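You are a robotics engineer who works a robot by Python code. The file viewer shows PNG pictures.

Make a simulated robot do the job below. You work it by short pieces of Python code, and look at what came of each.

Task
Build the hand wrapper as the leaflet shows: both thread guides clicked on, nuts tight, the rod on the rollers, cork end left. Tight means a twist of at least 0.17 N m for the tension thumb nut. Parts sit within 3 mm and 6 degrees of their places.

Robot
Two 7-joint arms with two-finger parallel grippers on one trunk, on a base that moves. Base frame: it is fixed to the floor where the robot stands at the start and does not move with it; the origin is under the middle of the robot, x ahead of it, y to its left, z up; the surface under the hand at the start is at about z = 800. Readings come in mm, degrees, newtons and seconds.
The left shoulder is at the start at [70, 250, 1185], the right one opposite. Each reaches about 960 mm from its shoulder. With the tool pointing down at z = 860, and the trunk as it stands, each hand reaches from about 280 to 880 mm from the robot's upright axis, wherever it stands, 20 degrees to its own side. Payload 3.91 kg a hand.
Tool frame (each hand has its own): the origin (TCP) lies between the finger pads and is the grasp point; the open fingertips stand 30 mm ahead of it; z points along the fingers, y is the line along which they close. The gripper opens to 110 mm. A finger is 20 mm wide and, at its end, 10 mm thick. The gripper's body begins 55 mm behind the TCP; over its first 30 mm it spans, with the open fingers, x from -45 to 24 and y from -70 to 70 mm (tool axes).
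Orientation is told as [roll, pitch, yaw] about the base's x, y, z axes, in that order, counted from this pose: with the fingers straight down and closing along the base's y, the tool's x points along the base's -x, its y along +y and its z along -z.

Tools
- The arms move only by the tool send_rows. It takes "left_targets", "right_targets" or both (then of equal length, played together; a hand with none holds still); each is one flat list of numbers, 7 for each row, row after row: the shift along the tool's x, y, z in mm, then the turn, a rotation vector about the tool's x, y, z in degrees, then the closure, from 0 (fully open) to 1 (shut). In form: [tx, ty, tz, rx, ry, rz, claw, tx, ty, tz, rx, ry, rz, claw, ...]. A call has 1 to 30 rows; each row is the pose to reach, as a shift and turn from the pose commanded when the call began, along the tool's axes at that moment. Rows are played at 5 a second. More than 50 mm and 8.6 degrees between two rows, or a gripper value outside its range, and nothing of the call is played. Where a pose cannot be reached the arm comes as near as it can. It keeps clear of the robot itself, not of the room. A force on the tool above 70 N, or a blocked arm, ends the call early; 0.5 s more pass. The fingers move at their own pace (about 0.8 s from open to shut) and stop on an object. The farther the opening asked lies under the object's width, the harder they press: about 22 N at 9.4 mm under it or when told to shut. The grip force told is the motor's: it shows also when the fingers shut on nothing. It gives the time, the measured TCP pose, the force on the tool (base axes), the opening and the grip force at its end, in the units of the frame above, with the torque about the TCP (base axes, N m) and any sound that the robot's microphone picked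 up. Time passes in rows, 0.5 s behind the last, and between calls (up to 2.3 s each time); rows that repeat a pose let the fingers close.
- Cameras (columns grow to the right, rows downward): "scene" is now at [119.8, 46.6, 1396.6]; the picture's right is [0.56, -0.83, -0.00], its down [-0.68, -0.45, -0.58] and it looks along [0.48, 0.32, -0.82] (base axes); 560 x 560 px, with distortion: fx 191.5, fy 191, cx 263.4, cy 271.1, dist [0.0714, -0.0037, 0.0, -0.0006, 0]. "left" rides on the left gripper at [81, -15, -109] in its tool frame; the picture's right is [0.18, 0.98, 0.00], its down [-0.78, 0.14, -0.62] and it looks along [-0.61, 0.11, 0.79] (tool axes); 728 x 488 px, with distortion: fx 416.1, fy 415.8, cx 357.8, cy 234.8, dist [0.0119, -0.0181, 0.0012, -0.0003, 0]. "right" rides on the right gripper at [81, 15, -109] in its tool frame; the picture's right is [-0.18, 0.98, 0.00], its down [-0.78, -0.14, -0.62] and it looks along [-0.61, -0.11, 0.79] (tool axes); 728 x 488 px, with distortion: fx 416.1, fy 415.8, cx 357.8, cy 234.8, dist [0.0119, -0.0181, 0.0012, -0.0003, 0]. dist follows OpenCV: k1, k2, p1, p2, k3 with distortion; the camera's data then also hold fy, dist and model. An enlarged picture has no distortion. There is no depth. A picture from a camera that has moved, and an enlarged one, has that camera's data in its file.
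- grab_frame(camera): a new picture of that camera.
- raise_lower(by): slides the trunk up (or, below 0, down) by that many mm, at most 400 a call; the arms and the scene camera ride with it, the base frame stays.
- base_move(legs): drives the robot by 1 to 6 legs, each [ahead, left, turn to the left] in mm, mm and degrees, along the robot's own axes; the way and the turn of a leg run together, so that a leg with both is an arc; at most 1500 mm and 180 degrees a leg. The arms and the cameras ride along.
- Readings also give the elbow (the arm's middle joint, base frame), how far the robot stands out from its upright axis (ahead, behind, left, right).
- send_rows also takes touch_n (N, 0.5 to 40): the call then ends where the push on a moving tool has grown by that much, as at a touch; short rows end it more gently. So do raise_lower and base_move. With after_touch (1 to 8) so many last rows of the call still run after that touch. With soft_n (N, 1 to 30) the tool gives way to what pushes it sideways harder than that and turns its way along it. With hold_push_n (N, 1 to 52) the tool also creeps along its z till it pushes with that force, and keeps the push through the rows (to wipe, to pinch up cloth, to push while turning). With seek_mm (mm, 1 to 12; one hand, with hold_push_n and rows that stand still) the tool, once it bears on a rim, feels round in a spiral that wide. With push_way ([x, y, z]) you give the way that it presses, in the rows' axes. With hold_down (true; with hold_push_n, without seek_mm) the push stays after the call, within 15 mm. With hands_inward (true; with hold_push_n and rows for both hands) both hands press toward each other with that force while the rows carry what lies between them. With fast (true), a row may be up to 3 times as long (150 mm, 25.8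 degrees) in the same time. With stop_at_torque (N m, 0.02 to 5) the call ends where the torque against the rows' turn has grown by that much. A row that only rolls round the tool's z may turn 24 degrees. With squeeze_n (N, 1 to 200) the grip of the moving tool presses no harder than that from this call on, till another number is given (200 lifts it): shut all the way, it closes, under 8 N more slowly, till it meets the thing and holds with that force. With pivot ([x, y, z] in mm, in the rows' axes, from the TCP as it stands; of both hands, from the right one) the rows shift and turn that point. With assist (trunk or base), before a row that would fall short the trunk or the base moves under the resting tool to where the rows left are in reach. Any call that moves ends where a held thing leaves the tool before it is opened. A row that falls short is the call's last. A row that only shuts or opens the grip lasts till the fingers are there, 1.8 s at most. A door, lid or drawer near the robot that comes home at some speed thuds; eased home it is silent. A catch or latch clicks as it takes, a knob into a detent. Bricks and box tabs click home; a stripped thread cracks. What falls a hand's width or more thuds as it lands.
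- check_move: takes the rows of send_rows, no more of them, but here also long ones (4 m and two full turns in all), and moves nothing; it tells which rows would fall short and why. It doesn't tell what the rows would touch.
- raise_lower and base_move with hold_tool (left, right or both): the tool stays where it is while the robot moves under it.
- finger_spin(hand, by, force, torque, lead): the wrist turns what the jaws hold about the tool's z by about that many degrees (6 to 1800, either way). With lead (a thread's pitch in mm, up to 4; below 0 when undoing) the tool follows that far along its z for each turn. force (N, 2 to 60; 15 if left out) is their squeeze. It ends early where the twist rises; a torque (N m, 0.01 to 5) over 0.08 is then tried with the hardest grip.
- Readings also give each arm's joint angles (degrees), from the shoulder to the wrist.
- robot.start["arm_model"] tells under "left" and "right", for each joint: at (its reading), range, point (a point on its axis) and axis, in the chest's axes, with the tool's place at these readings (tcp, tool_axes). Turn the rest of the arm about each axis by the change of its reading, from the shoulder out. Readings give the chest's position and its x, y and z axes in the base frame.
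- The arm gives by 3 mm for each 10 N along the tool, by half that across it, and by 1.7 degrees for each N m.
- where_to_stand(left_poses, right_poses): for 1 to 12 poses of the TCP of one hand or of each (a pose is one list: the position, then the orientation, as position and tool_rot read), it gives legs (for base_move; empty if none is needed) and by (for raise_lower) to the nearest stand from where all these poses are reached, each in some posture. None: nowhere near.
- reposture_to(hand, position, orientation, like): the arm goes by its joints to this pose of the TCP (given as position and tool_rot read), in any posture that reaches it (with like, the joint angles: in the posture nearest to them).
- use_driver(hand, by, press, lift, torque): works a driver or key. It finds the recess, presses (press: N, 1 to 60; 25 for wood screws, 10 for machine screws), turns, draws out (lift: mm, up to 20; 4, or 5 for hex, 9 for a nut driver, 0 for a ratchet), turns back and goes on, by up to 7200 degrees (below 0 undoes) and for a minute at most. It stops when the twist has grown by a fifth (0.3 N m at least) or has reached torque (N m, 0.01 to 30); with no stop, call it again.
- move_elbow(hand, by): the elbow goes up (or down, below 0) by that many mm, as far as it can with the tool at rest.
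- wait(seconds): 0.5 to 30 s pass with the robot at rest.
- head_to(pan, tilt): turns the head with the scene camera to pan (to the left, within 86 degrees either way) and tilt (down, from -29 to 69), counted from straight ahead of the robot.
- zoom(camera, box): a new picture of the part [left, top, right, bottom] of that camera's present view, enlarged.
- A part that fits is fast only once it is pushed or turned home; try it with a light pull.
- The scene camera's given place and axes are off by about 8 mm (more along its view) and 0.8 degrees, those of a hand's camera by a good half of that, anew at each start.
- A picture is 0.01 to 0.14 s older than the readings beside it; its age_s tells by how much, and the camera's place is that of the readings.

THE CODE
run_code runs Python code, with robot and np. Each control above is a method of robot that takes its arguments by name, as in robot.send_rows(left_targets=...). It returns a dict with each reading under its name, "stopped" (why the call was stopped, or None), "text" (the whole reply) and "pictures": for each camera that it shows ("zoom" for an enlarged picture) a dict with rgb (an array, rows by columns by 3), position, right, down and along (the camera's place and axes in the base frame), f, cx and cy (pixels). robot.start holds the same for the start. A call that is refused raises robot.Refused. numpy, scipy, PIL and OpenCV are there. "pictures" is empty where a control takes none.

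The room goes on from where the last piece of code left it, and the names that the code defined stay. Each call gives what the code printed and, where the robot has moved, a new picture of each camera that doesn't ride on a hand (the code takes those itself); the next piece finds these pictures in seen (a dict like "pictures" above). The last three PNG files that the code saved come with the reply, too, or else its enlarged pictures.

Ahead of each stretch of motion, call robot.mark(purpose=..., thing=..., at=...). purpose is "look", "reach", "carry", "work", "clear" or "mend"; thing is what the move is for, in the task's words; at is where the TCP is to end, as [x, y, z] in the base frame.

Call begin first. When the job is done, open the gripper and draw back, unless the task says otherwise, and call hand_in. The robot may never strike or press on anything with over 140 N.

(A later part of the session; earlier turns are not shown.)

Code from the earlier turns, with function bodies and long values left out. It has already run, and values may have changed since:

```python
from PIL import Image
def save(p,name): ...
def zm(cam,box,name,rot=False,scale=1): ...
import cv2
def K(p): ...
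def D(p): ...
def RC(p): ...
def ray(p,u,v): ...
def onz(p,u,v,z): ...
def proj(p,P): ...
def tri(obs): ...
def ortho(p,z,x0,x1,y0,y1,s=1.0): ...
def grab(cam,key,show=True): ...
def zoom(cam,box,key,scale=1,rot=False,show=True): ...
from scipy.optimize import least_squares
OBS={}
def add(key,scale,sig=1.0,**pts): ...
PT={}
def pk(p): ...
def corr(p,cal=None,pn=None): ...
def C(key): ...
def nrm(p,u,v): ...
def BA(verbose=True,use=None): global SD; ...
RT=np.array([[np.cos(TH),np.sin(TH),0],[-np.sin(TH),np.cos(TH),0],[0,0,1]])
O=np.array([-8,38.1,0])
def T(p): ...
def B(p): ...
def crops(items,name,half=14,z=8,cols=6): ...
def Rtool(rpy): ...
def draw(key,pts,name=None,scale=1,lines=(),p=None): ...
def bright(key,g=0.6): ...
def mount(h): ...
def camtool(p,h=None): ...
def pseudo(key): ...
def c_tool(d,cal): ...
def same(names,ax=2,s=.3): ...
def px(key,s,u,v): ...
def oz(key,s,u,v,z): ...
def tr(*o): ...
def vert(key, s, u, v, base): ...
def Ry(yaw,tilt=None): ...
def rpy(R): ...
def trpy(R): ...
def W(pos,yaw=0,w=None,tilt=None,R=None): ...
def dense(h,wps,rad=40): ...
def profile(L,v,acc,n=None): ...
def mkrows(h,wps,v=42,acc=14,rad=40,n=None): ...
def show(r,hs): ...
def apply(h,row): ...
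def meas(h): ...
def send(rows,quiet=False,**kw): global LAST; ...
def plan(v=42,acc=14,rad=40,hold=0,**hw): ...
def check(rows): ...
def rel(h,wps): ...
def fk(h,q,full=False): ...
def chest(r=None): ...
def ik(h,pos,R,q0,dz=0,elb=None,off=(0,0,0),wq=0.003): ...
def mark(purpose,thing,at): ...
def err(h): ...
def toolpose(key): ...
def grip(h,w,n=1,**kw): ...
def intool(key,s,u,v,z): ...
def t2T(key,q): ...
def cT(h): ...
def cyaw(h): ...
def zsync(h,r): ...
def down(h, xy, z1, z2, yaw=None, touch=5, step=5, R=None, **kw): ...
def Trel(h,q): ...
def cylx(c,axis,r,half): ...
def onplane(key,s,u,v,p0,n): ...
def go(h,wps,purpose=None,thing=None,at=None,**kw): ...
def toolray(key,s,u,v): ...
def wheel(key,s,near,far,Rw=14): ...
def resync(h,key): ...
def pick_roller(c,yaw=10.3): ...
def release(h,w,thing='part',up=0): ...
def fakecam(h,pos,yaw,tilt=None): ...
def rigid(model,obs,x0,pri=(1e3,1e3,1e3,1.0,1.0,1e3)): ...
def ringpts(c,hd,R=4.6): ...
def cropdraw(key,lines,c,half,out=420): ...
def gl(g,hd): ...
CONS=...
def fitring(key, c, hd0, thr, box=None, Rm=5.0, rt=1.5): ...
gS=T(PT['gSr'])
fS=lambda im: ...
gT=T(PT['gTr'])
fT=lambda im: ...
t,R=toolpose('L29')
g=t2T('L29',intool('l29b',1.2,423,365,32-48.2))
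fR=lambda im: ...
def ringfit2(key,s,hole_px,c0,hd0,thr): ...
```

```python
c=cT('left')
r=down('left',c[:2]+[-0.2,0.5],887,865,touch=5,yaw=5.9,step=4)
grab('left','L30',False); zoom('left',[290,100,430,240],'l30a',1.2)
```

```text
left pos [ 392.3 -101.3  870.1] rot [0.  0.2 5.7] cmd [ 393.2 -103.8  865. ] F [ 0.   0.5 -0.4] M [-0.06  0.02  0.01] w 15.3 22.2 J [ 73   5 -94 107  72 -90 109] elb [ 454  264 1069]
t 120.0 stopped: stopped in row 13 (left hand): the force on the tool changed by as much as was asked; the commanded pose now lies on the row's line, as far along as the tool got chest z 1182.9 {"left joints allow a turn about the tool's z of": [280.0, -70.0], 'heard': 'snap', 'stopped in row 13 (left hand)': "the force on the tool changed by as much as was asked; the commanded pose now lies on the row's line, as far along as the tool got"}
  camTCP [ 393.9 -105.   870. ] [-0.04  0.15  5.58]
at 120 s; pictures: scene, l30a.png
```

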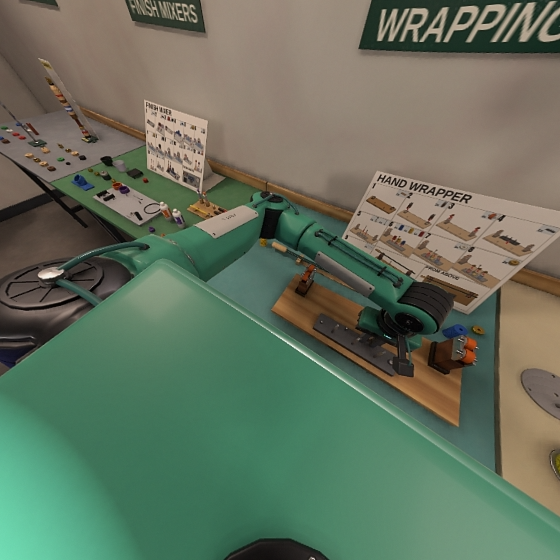

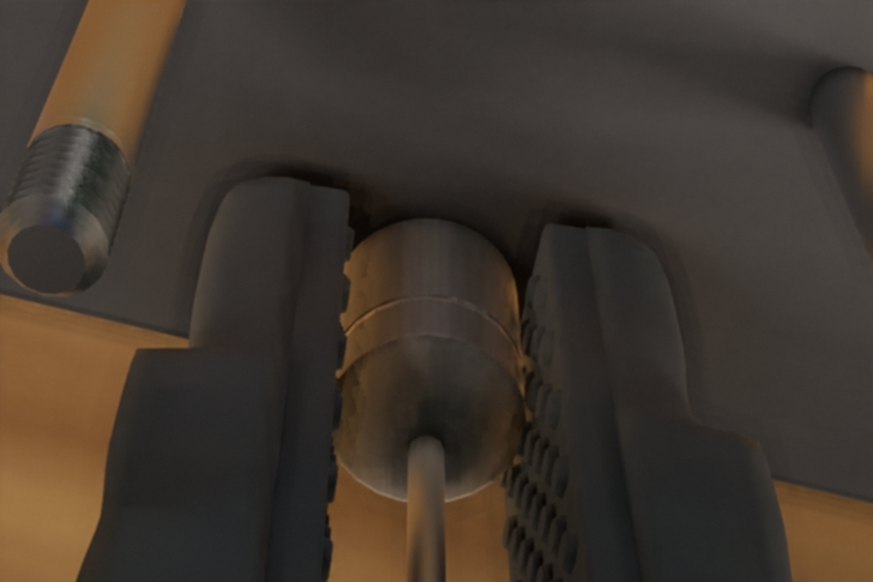

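```python
c=cT('left'); print(c)
mark('work','short thread guide',[c[0],c[1],868])
r=send({'left':np.array([[0,0,z,0,0,0,1] for z in (1.5,3,4.5,4.5,4.5)])})
grab('left','L31',False); zoom('left',[290,100,430,240],'l31a',1.2)
```

```text
[ 393.23 -103.84  869.74]
left pos [ 392.2 -101.   870.1] rot [0.  0.2 5.7] cmd [ 393.2 -103.8  865.2] F [-0.6  1.3 10.2] M [-0.    0.07  0.  ] w 15.3 22.0 J [ 73   5 -94 107  72 -90 109] elb [ 455  266 1067]
t 121.1 stopped: None chest z 1183.7 {"left joints allow a turn about the tool's z of": [280.0, -70.0]}
  camTCP [ 393.9 -104.6  870. ] [-0.05  0.12  5.59]
at 121 s; pictures: scene, l31a.png
```

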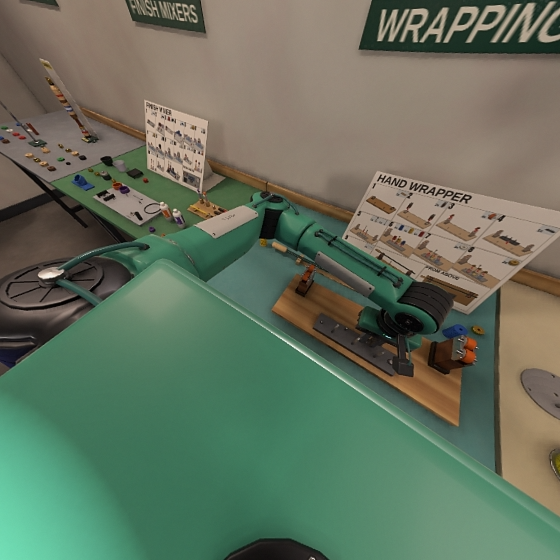

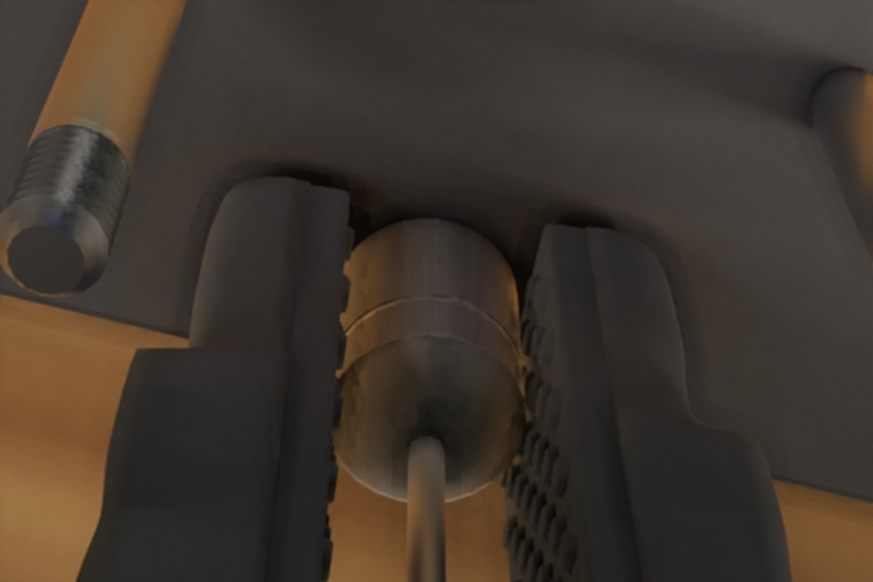

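```python
for z in [-26,-25,-24,-23,-22,-21]:
    q=intool('l31a',1.2,49,257,z); print(z,q,np.hypot(q[0]+.4,q[1]+.1).round(2),'plate top',z+56)
r=send({'left':np.array([[0,0,z,0,0,0,1] for z in (-3,-6,-7.5,-7.5,-7.5,-7.5)])})
grab('left','L32',False); zoom('left',[290,100,430,240],'l32a',1.2)
zoom('scene',[300,300,410,400],'s32a',1.5)
```

```text
-26 [ 31.42 -24.41 -26.  ] 40.05 plate top 30
-25 [ 30.85 -24.55 -25.  ] 39.68 plate top 31
-24 [ 30.29 -24.7  -24.  ] 39.33 plate top 32
-23 [ 29.72 -24.84 -23.  ] 38.98 plate top 33
-22 [ 29.15 -24.99 -22.  ] 38.63 plate top 34
-21 [ 28.58 -25.13 -21.  ] 38.29 plate top 35
left pos [ 391.9 -102.3  871.8] rot [0.  0.2 5.7] cmd [ 393.2 -103.8  872.7] F [-1.7  0.4 -3. ] M [-0.09  0.    0.01] w 15.3 21.2 J [ 73   5 -93 108  72 -90 109] elb [ 451  267 1066]
t 122.4 stopped: None chest z 1184.5 {"left joints allow a turn about the tool's z of": [280.0, -70.0]}
  camTCP [ 392.2 -103.   873.6] [-0.08  0.11  5.62]
at 122 s; pictures: scene, l32a.png, s32a.png
```

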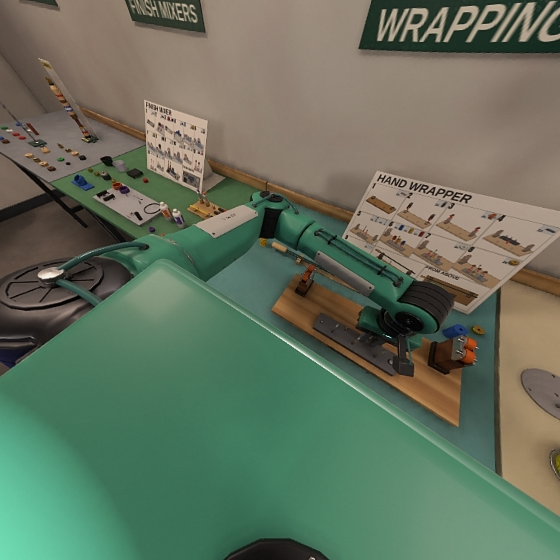

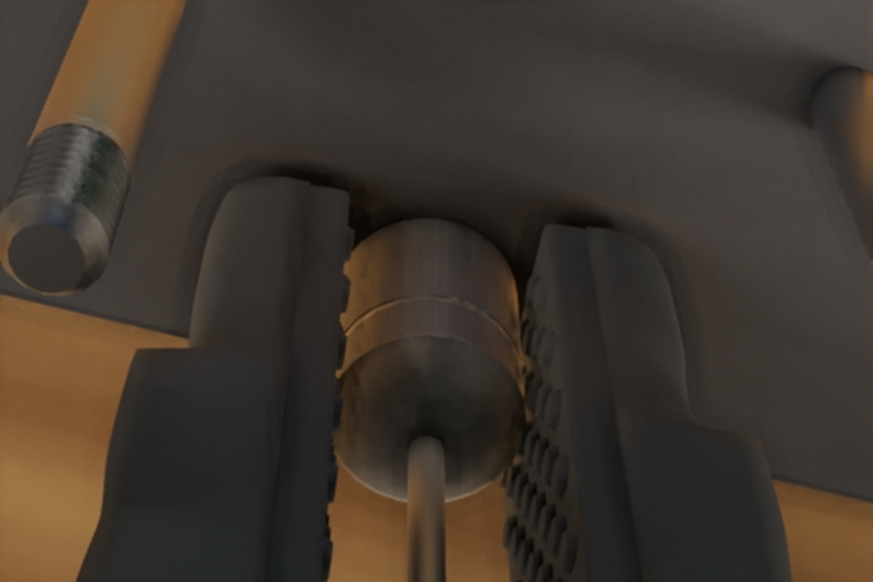

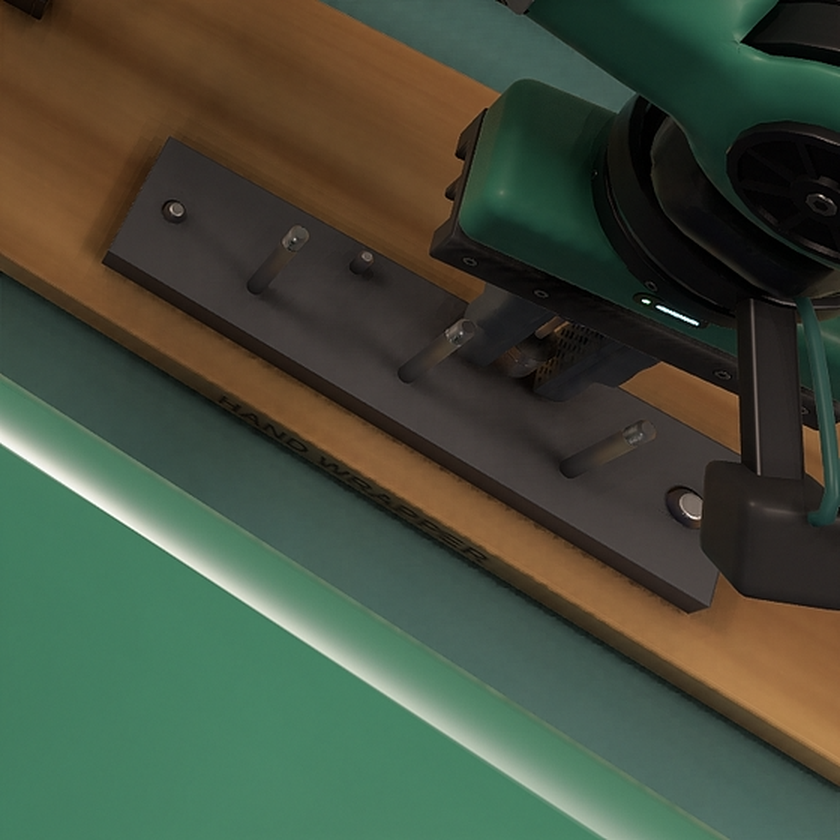

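```python
r=send({'left':np.array([[0,0,z,0,0,0,1] for z in (2,4,4.5)])})
release('left',30,'short thread guide',up=1.5)
c=cT('left')
r=go('left',[W([c[0],c[1],995],0,30),W([640.4,235.1,1000],-50,20),W([640.4,235.1,962],-50,20)],'reach','tall thread guide',[640.4,235.1,887],rad=[45,25])
grab('left','L33'); zoom('left',[300,40,440,200],'l33a',1.5)
zoom('scene',[300,300,410,400],'s33a',1.5)
```

```text
left pos [ 391.8 -102.4  870.2] rot [0.  0.2 5.7] cmd [ 393.2 -103.8  868.2] F [-1.3  0.8  1.4] M [-0.    0.07  0.03] w 15.3 21.6 J [ 73   5 -94 107  72 -90 109] elb [ 452  265 1066]
t 123.2 stopped: None chest z 1184.6 {"left joints allow a turn about the tool's z of": [280.0, -70.0]}
  camTCP [ 392.9 -104.2  871.2] [0.06 0.11 5.67]
left pos [638.2 238.6 962.3] rot [  0.2   0.  -49.9] cmd [640.4 235.1 962. ] F [ 0.7 -0.4  0.8] M [-0.02 -0.01  0.03] w 19.9 0.1 J [ 81  42 -82  92  83 -92  -1] elb [ 377  505 1141]
t 127.5 stopped: None chest z 1185.6 {"left joints allow a turn about the tool's z of": [170.0, -170.0]}
  camTCP [638.5 236.  964.3] [  0.14  -0.   -49.87]
at 128 s; pictures: scene, L33.png, l33a.png, s33a.png
```

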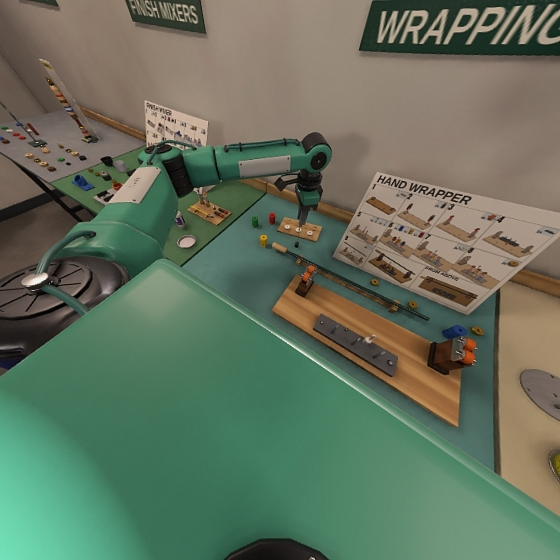

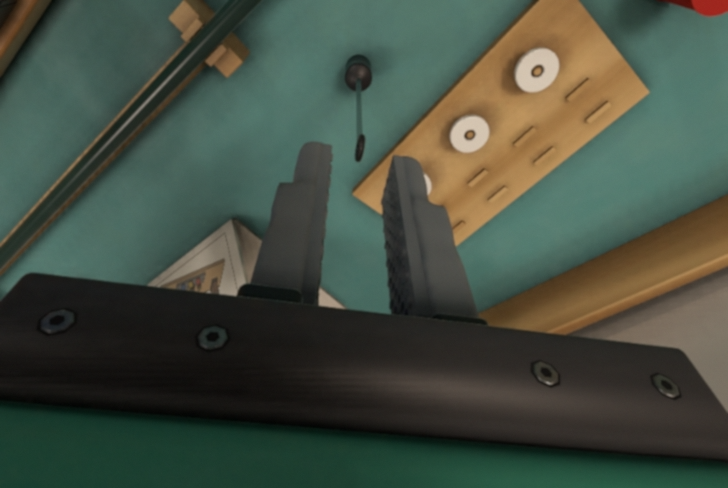

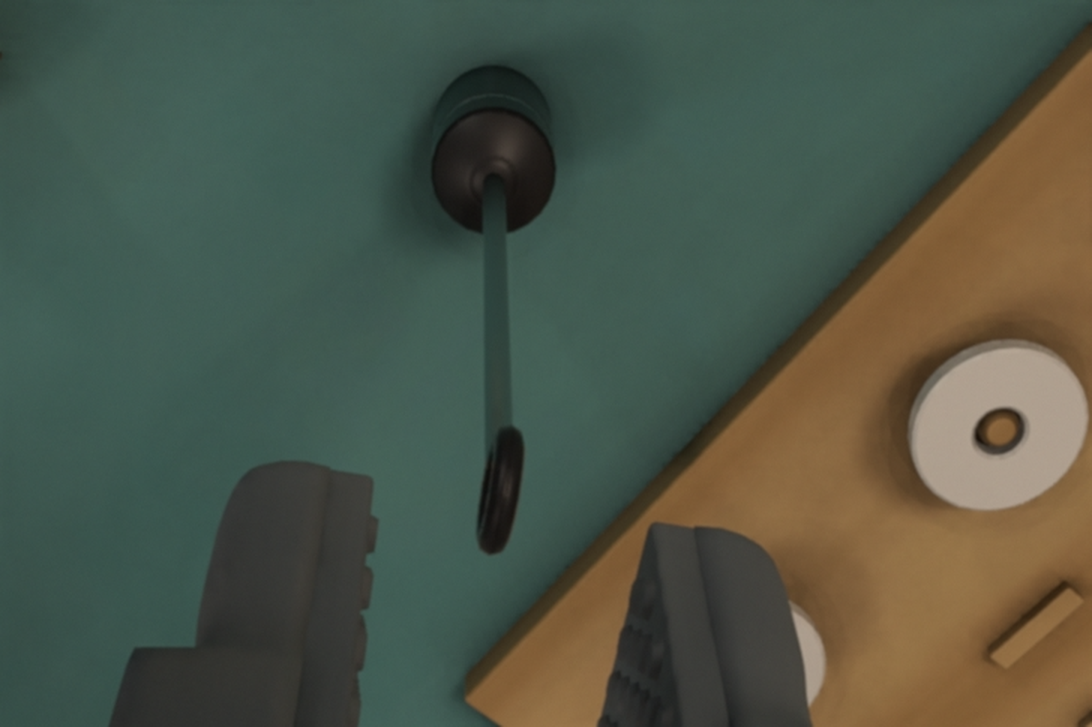

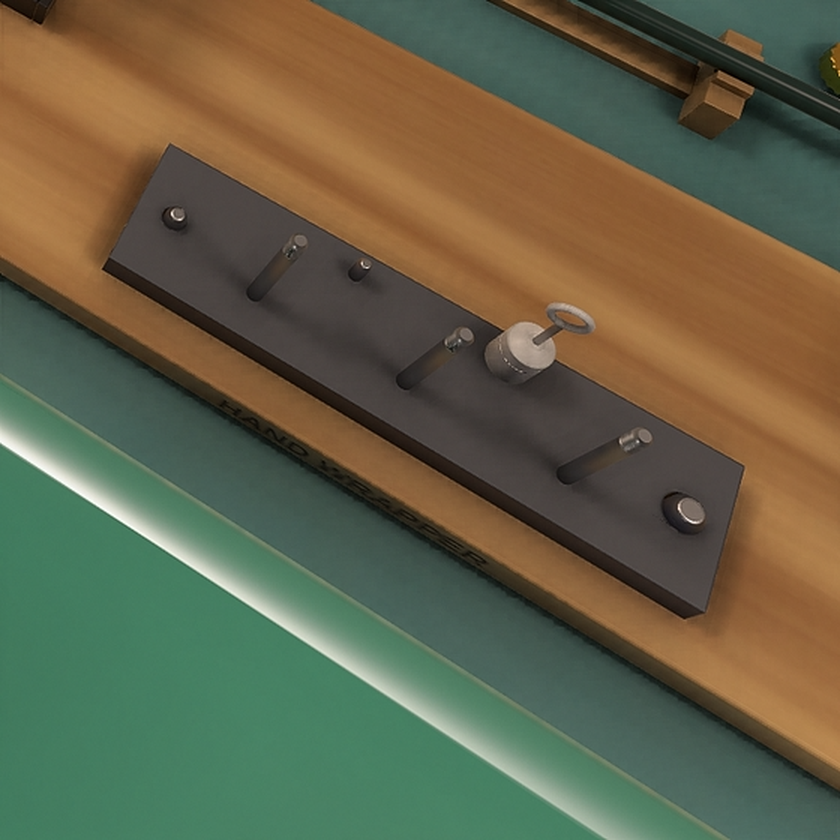

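```python
add('l33a',1.5,1.5,gTr=(500,490),gTc=(494,183),w2=(999,430))
add('L33',1,0.7,w1=(538,71),trFL=(650,92))
names=BA()
gT=T(PT['gTr']); print(gT,T(PT['gTc']),T(PT['w1']),T(PT['w2']),T(PT['w3']))
q=C('l33a'); im=cv2.GaussianBlur(np.asarray(q['rgb']).astype(np.float32),(0,0),0.7); f=np.clip((8-(im[...,1]-im[...,0]))/10+.5,0,1)
print(fitring('l33a',gT,-50,lambda im:f,Rm=4.6,rt=1.4))
Image.fromarray(np.hstack([cropdraw('l33a',[ringpts(gT,h,4.6)],gT,55) for h in(-56,-50,-44)])).save('t1.png')
resync('left','L33'); print(cT('left'))
```

```text
scene [-0.16 -0.39  0.32 -1.44  8.36 -0.17] -0.0001 +- [0.07 0.07 0.06 0.81 0.89 1.06]
left [-0.19 -0.04  0.28  0.05  0.51 10.17] 0.0005 +- [0.07 0.05 0.04 0.25 0.59 0.82]
right [ 0.   -0.31 -0.35  5.51  1.05  1.32] 0.0001 +- [0.11 0.1  0.07 0.59 0.75 0.93]
rms 0.53 pose noise rms [0.05 0.05 0.03 0.36 0.45 0.2 ]
[640.04 234.64 911.43] [640.27 234.28 826.89] [704.23 314.19 821.4 ] [712.46 264.93 821.41] [721.93 215.27 821.4 ]
(np.float32(0.8453504), np.float64(-46.0))
resync by [-1.63 -0.66  2.31] PN [-0.15 -0.18  0.08 -0.64  0.62  0.78]
[638.77 234.44 964.31]
at 128 s; pictures: t1.png
```

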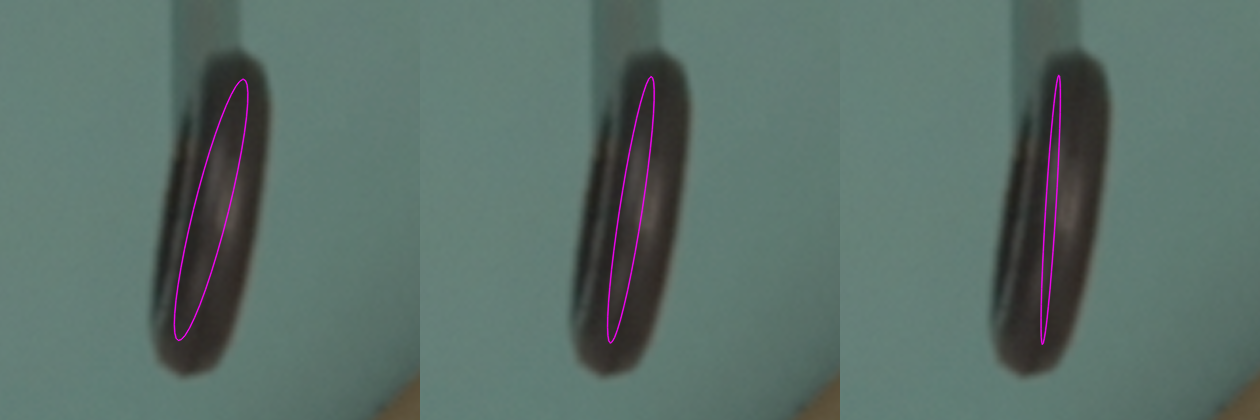

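```python
t,R=toolpose('L33'); print(R.T@(PT['gTr']-t),R.T@(PT['gTc']-t))
r=go('left',[W([640.1,234.5,940],-49.3,16),W([640.1,234.5,888],-49.3,16)],v=22,acc=9,rad=12)
grab('left','L34',False); zoom('left',[300,20,440,320],'l34a',1.5)
```

```text
[-0.52  1.04 52.88] [ -0.71   0.87 137.43]
left pos [641.3 238.8 884.3] rot [ -0.    0.3 -49.5] cmd [640.1 234.5 888. ] F [ 0.9 -0.2 -0.2] M [ 0.02 -0.01  0.01] w 16.1 0.0 J [ 76  41 -85  89  80 -86  -1] elb [ 378  499 1108]
t 129.6 stopped: None chest z 1181.1 {"left joints allow a turn about the tool's z of": [170.0, -170.0]}
  camTCP [642.3 235.3 886.2] [  0.05   0.29 -49.36]
at 130 s; pictures: scene, l34a.png
```

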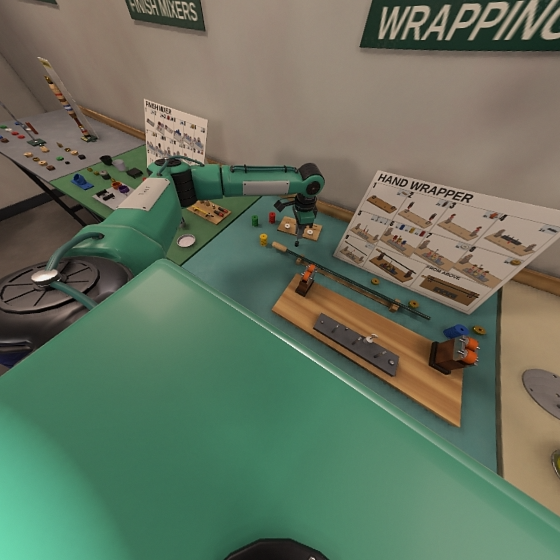

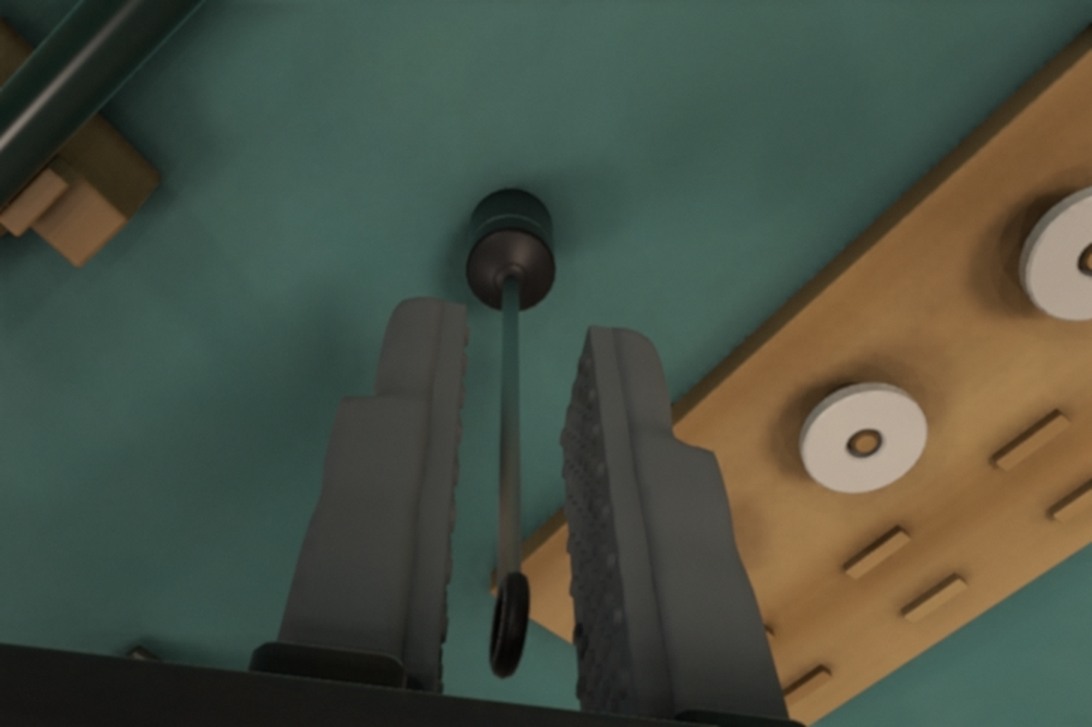

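```python
print(intool('l34a',1.5,510,624,886-911),intool('l34a',1.5,511,281,886-825.5))
r=grip('left',0)
grab('left','L35',False); zoom('left',[300,20,440,320],'l35a',1.5)
```

```text
[  1.85  -1.13 -25.  ] [ 0.7  -0.98 60.5 ]
left pos [641.6 238.6 884.6] rot [ -0.1   0.1 -49.4] cmd [640.1 234.5 888. ] F [-0.1 -0.2  0.1] M [ 0.01  0.02 -0.02] w 2.1 22.2 J [ 76  41 -85  89  80 -86  -1] elb [ 375  501 1110]
t 130.2 stopped: None chest z 1181.1 {"left joints allow a turn about the tool's z of": [170.0, -170.0]}
  camTCP [642.1 234.  886.3] [ -0.12   0.08 -49.39]
at 130 s; pictures: scene, l35a.png
```

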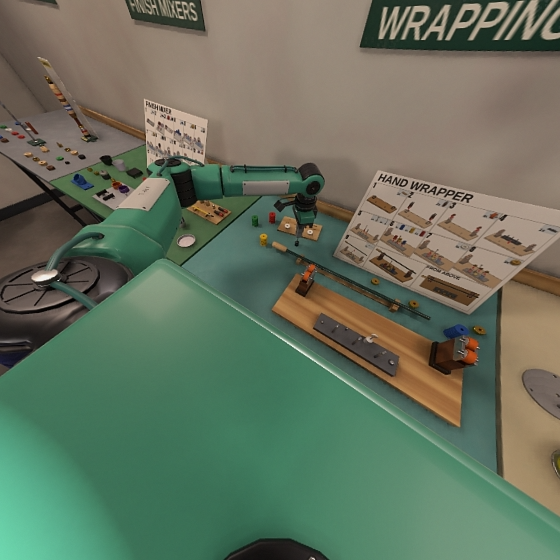

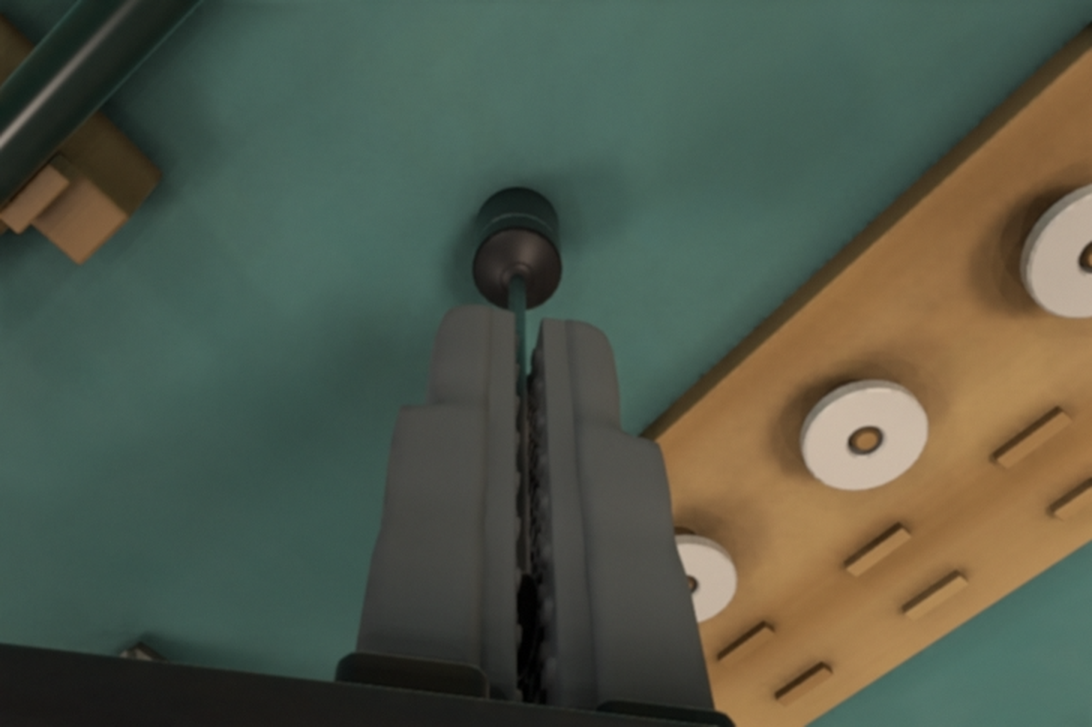

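```python
resync('left','L35'); c=cT('left')
r=go('left',[W([c[0],c[1],1025],-52),W([394,-47.0,1020],-90.1),W([394,-47.0,945],-90.1)],'carry','tall thread guide',[394,-47.8,920],rad=[60,40],v=36,acc=10)
grab('left','L36'); zoom('left',[290,40,430,160],'l36a',1.5)
zoom('scene',[300,290,400,390],'s36a',1.5)
```

```text
resync by [ 2.   -0.52 -1.74] PN None
left pos [392.8 -44.1 944.2] rot [ -0.1   0.1 -90. ] cmd [394. -47. 945.] F [ 0.1 -0.3  0.1] M [-0.   -0.01  0.02] w 2.1 22.0 J [ 80  13 -89 117  81 -94  14] elb [ 459  319 1116]
t 134.2 stopped: None chest z 1180.2 {"left joints allow a turn about the tool's z of": [180.0, -160.0]}
  camTCP [394.6 -46.1 944.8] [  0.01   0.07 -90.02]
at 134 s; pictures: scene, L36.png, l36a.png, s36a.png
```

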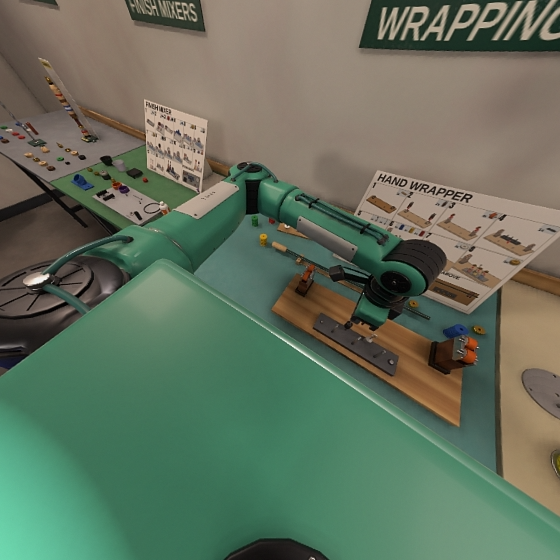

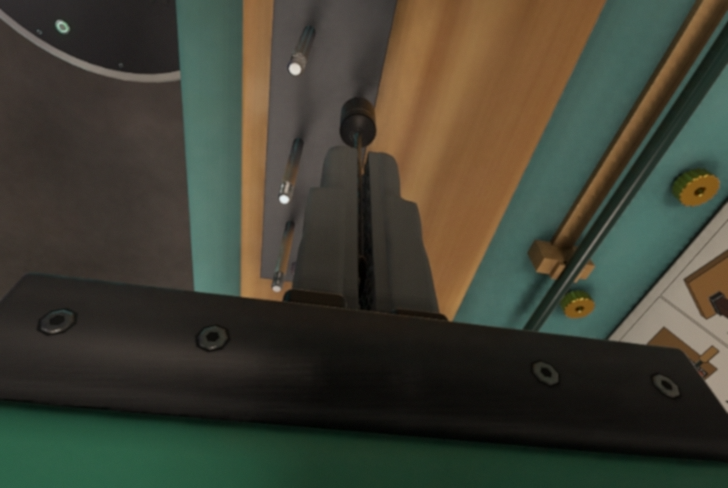

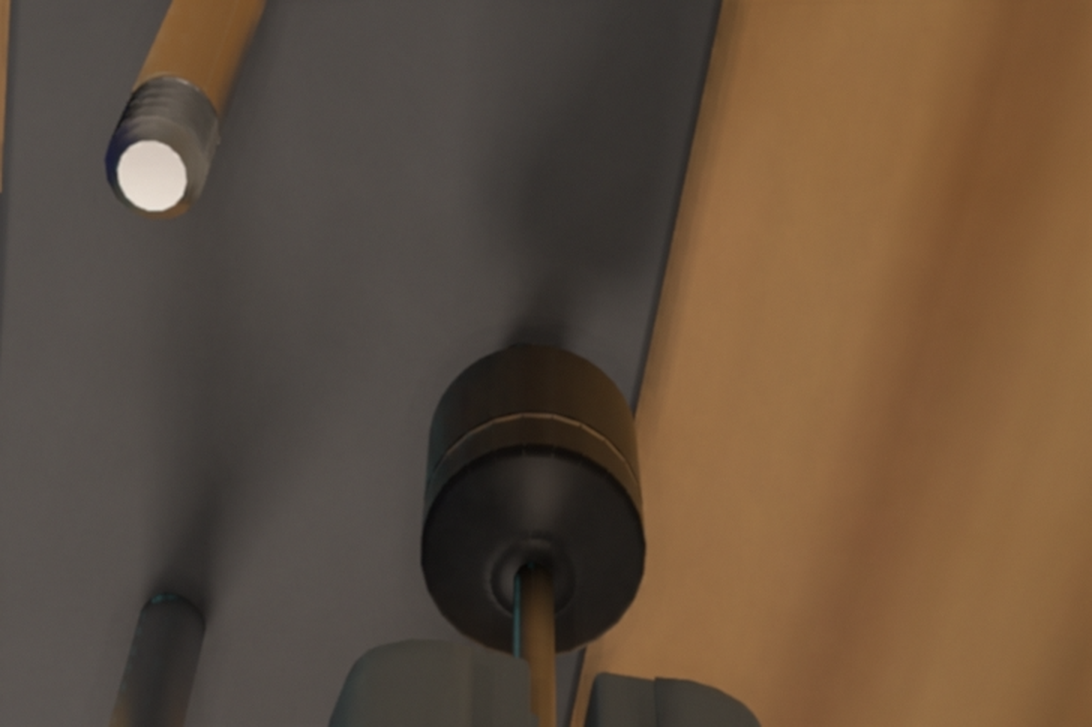

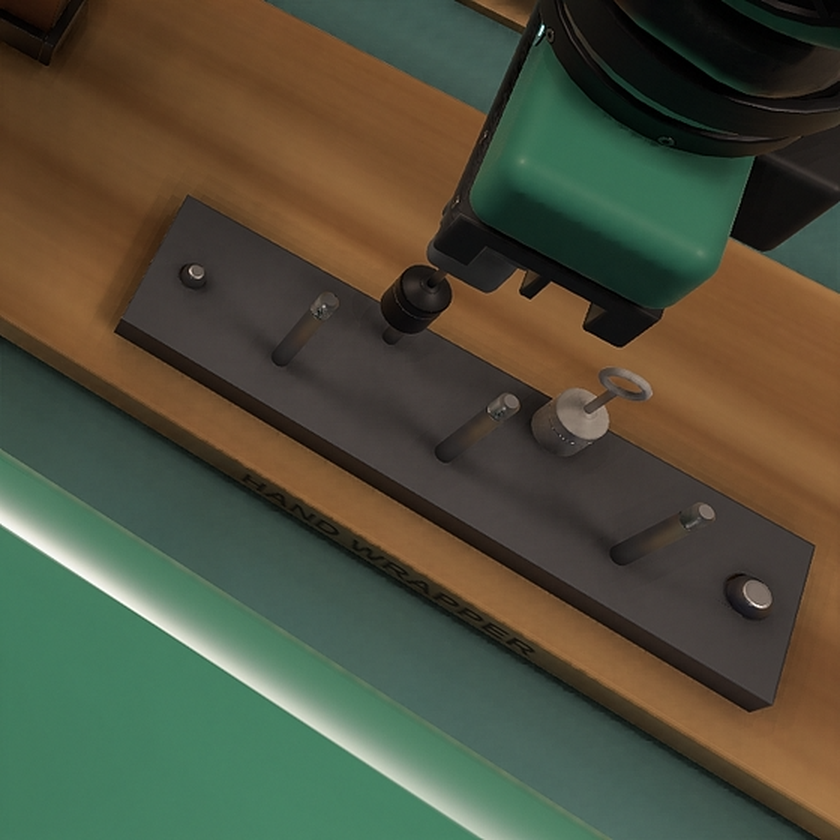

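```python
zoom('left',[230,170,350,300],'l36b',1.2)
add('l36a',1.5,1.5,hC=(152,176),hcap=(535,575))
add('L36',1,0.4,hB=(284.5,199.5),hA=(276,289),n1=(701,191),n2=(577,308))
add('s36a',1.5,0.8,hC=(329,302),hB=(510,402),hA=(705,512),dL=(196,272),dR=(756,594),hcap=(430,284),sLNRb=(48,65))
add('s33a',1.5,0.8,hC=(299,242),hB=(464,333),hA=(644,435),dL=(178,215),dR=(690,511),hpC=(365,263))
CONS+=[same(['hA','hB','hC','fA'],s=.2)]
names=BA()
for n in ['hA','hB','hC','hcap','fA','fB','fC','fpC']: print(n,T(PT[n]),SD[n])
print('pin from scene',oz('s33a',1.5,365,263,848.2))
resync('left','L36'); t,R=toolpose('L36'); print(cT('left'),trpy(R),R.T@(PT['hcap']-t))
for zb in [82.7,83.7,84.7]: print(zb,intool('l36a',1.5,535,575,zb-22.5),intool('l36a',1.5,537,345,zb),intool('l36a',1.5,535,444,zb-18))
```

```text
scene [-0.18 -0.44  0.34 -0.75  8.1  -0.37] -0.0001 +- [0.07 0.07 0.05 0.75 0.86 1.06]
left [-0.21 -0.01  0.27 -0.13  0.42 10.23] 0.0004 +- [0.06 0.05 0.04 0.24 0.6  0.81]
right [ 0.01 -0.31 -0.35  5.48  1.06  1.35] 0.0001 +- [0.11 0.1  0.07 0.59 0.74 0.92]
rms 0.55 pose noise rms [0.04 0.05 0.04 0.36 0.47 0.2 ]
  out L36 n2 [2.56 0.96]
hA [ 366.68 -131.03  892.72] [0.43 0.4  1.06]
hB [367.08 -74.99 892.66] [0.4  0.36 1.07]
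hC [366.86 -19.21 892.53] [0.37 0.33 1.07]
hcap [394.28 -44.47 882.34] [0.47 0.4  1.36]
fA [ 366.71 -132.06  892.61] [0.4  0.34 1.05]
fB [366.86 -75.96 892.59] [0.37 0.35 1.06]
fC [366.81 -19.82 892.58] [0.33 0.35 1.04]
fpC [394.1  -47.97 848.27] [0.39 0.33 1.06]
pin from scene [394.51 -47.1  848.2 ]
resync by [ 0.24  1.7  -1.  ] PN [ 0.02  0.03 -0.06 -0.28 -1.14  0.1 ]
[394.24 -45.3  944.  ] [ -0.01   0.09 -89.96] [ 0.74  0.05 61.65]
82.7 [ 1.45 -0.1  60.2 ] [ 9.11 -1.24 82.7 ] [ 8.78 -1.39 64.7 ]
83.7 [ 0.99 -0.01 61.2 ] [ 8.76 -1.17 83.7 ] [ 8.39 -1.32 65.7 ]
84.7 [ 0.54  0.07 62.2 ] [ 8.4 -1.1 84.7] [ 8.   -1.24 66.7 ]
at 134 s; pictures: l36b.png
```

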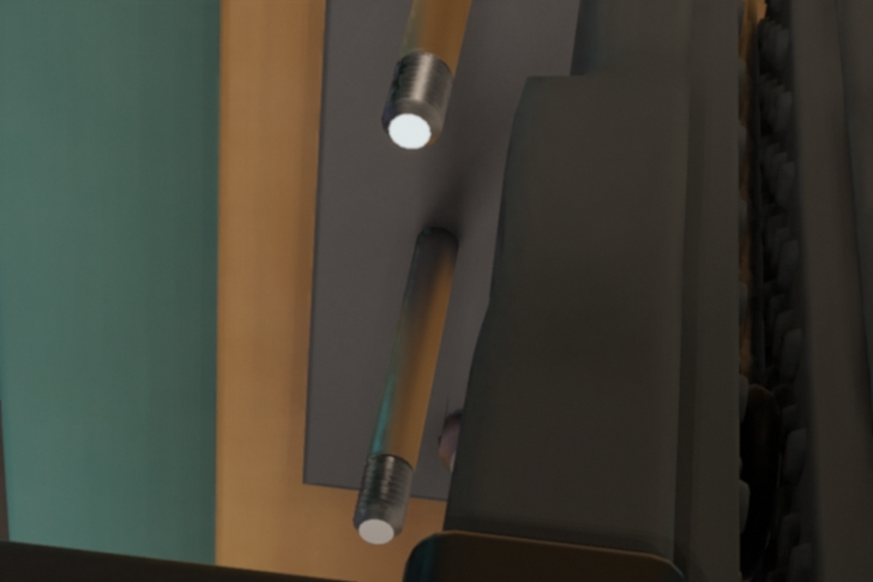

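```python
c=cT('left')
r=down('left',c[:2]+[0,-2.6],938,917,touch=6,step=3.5)
grab('left','L37',False); zoom('left',[290,40,430,160],'l37a',1.2)
zoom('scene',[300,290,400,390],'s37a',1.5)
```

```text
left pos [393.3 -46.8 922.5] rot [  0.   0. -90.] cmd [394.2 -47.9 917. ] F [-0.1 -0.2  0.2] M [-0.03  0.   -0.02] w 2.1 21.8 J [ 78  13 -90 117  78 -92  14] elb [ 459  319 1102]
t 136.6 stopped: stopped in row 8 (left hand): the force on the tool changed by as much as was asked; the commanded pose now lies on the row's line, as far along as the tool got chest z 1180.1 {"left joints allow a turn about the tool's z of": [180.0, -160.0], 'heard': 'snap', 'stopped in row 8 (left hand)': "the force on the tool changed by as much as was asked; the commanded pose now lies on the row's line, as far along as the tool got"}
  camTCP [394.7 -49.1 922.9] [ -0.12  -0.05 -90.12]
at 137 s; pictures: scene, l37a.png, s37a.png
```

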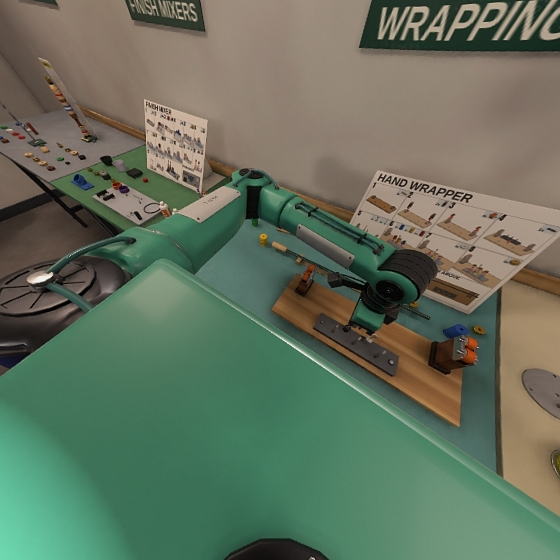

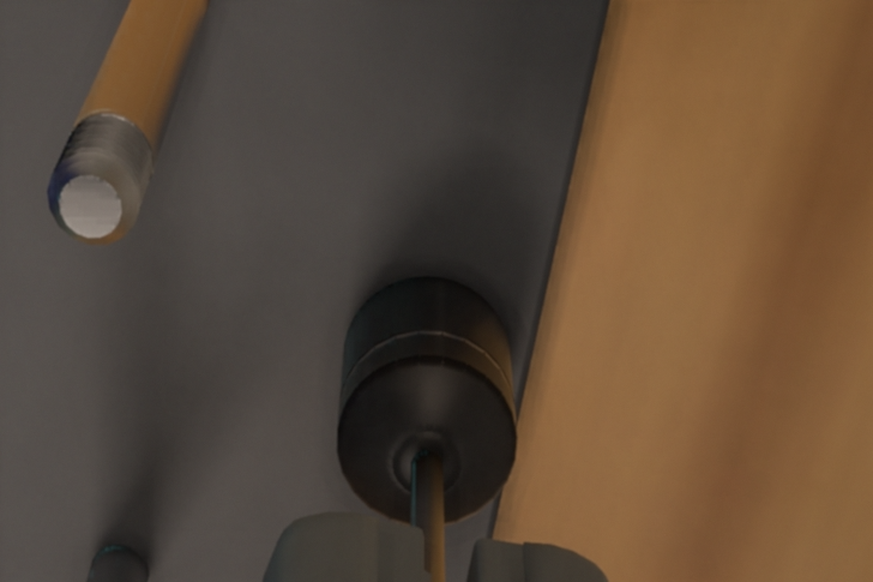

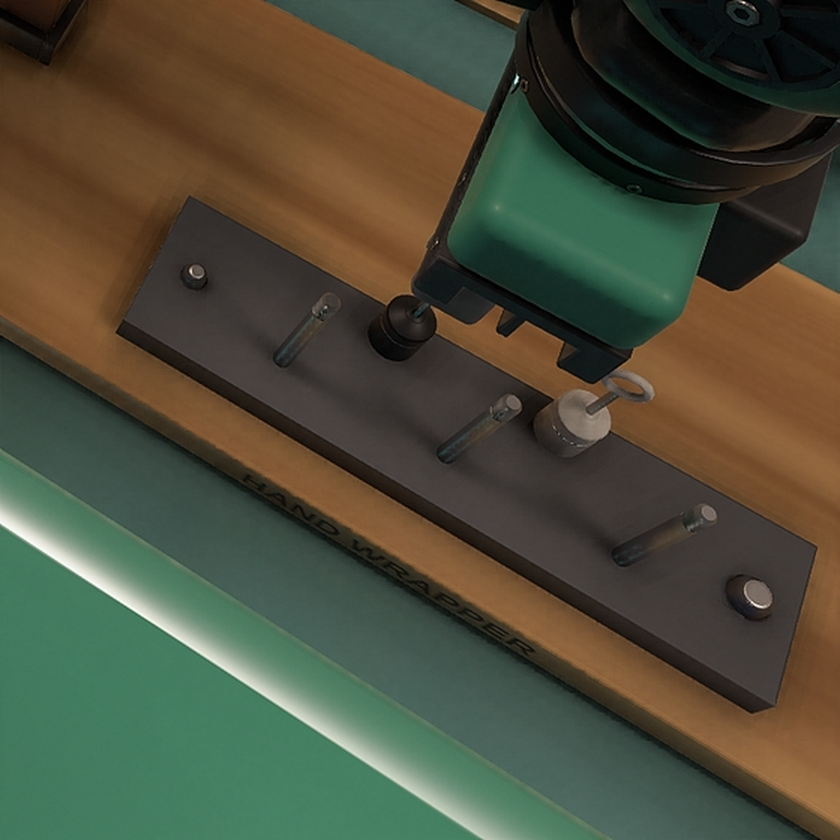

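```python
c=cT('left'); mark('work','tall thread guide',c)
r=send({'left':np.array([[0,0,z,0,0,0,1] for z in (1.5,3,4.5,4.5,4.5,2,-0.5,-2.5,-3,-3,-3,-3)])})
grab('left','L38',False); zoom('left',[290,40,430,160],'l38a',1.2)
```

```text
left pos [391.6 -46.1 923.2] rot [  0.    0.2 -90. ] cmd [394.2 -47.9 925.5] F [ 0.2  0.3 -3.2] M [ 0.09 -0.05 -0.02] w 2.1 21.9 J [ 79  13 -90 117  78 -93  14] elb [ 460  319 1105]
t 139.0 stopped: None chest z 1180.2 {"left joints allow a turn about the tool's z of": [180.0, -160.0]}
  camTCP [392.9 -48.5 923.7] [  0.03   0.28 -90.03]
at 139 s; pictures: scene, l38a.png
```

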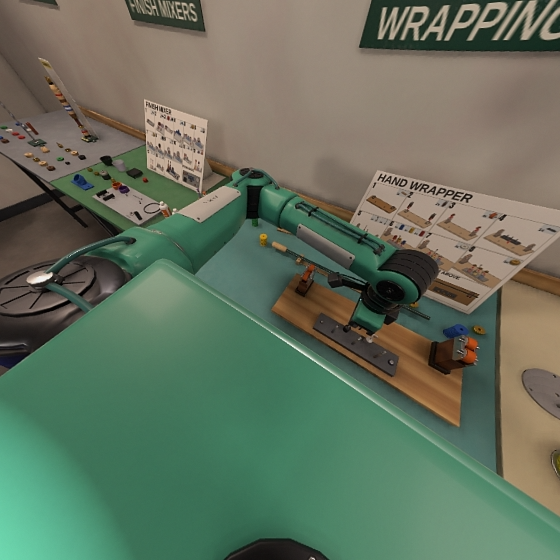

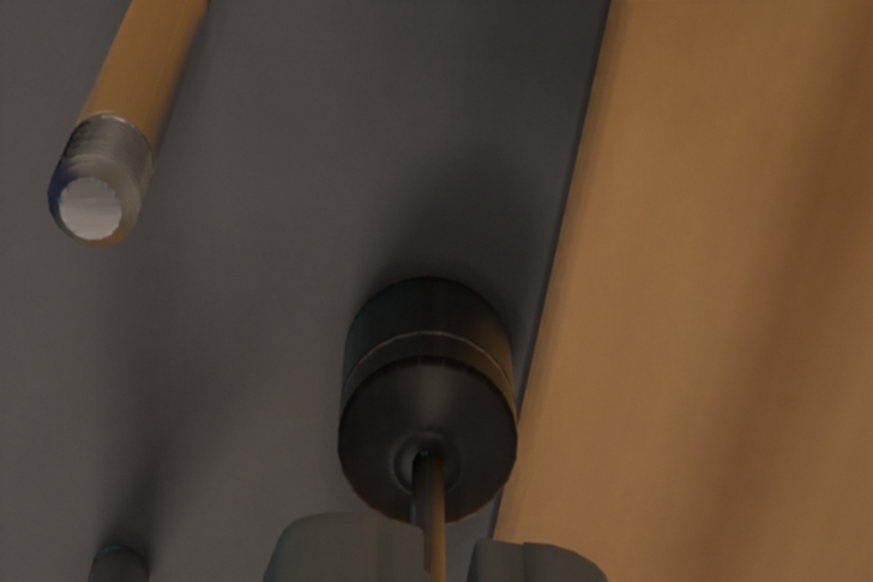

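```python
print('cork neck',tr(('s1c',2,404,689),('l2b',1.5,306,644)),'cork end',tr(('s1c',2,236,607),('l2b',1.5,489,643)))
print('rod tip',tr(('s1e',2,548,300),('R1',1,146,126)),tr(('s1e',2,548,300),('R0',1,397,116)))
print(T(PT['yel']),T(PT['red']),T(PT['blu']))
for nm,ws in dict(yel=[W([394,-48,1000],-100),W([576,356,1000],-170),W([576,356,862],-170)]).items(): print(check({'left':rel('left',ws)}))
```

```text
cork neck (array([572.19, 245.45, 829.59]), array([0.48, 0.48])) cork end (array([575.13, 308.41, 827.61]), array([0.1, 0.1]))
rod tip (array([ 564.43, -231.08,  828.5 ]), array([0.12, 0.12])) (array([ 563.2 , -229.84,  830.6 ]), array([0.49, 0.49]))
[576.54 355.56 841.87] [711.16 399.6  842.16] [ 565.45 -294.79  842.11]
every row is in reach
at 139 s; pictures: scene
```

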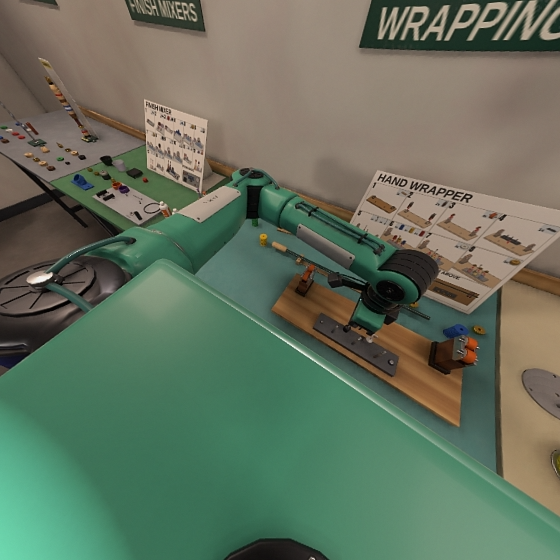

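```python
r=send({'left':np.array([[0,0,z,0,0,0,1] for z in (2,3.8)])})
release('left',22,'tall thread guide')
c=cT('left')
r=go('left',[W([c[0],c[1],1015],-90.1,22),W([576.3,355.6,990],-165,42),W([576.3,355.6,895],-170,42)],'reach','yellow spool',[576.5,355.6,862],rad=[20,50])
grab('left','L39'); zoom('left',[290,70,430,200],'l39a',1.5)
zoom('scene',[300,290,400,390],'s39a',1.5)
```

```text
left pos [392.6 -46.1 922.2] rot [ -0.1   0.  -90. ] cmd [394.2 -47.9 921.7] F [-1.6 -0.9 -1.7] M [-0.05 -0.01  0.  ] w 2.1 21.9 J [ 78  13 -90 117  78 -92  14] elb [ 455  321 1102]
t 139.6 stopped: None chest z 1180.3 {"left joints allow a turn about the tool's z of": [180.0, -160.0]}
  camTCP [393.1 -48.5 924.9] [  0.    -0.08 -90.1 ]
left pos [573.9 356.7 894.5] rot [   0.    -0.3 -170. ] cmd [576.3 355.6 895. ] F [-0.3  0.7 -0.7] M [ 0.03 -0.01 -0.01] w 41.7 0.2 J [  75   60  -85  101   81  -84 -128] elb [ 282  586 1128]
t 144.6 stopped: None chest z 1181.1 {"left joints allow a turn about the tool's z of": [40.0, -300.0]}
  camTCP [575.2 354.4 894.5] [  -0.07   -0.35 -170.14]
at 145 s; pictures: scene, L39.png, l39a.png, s39a.png
```

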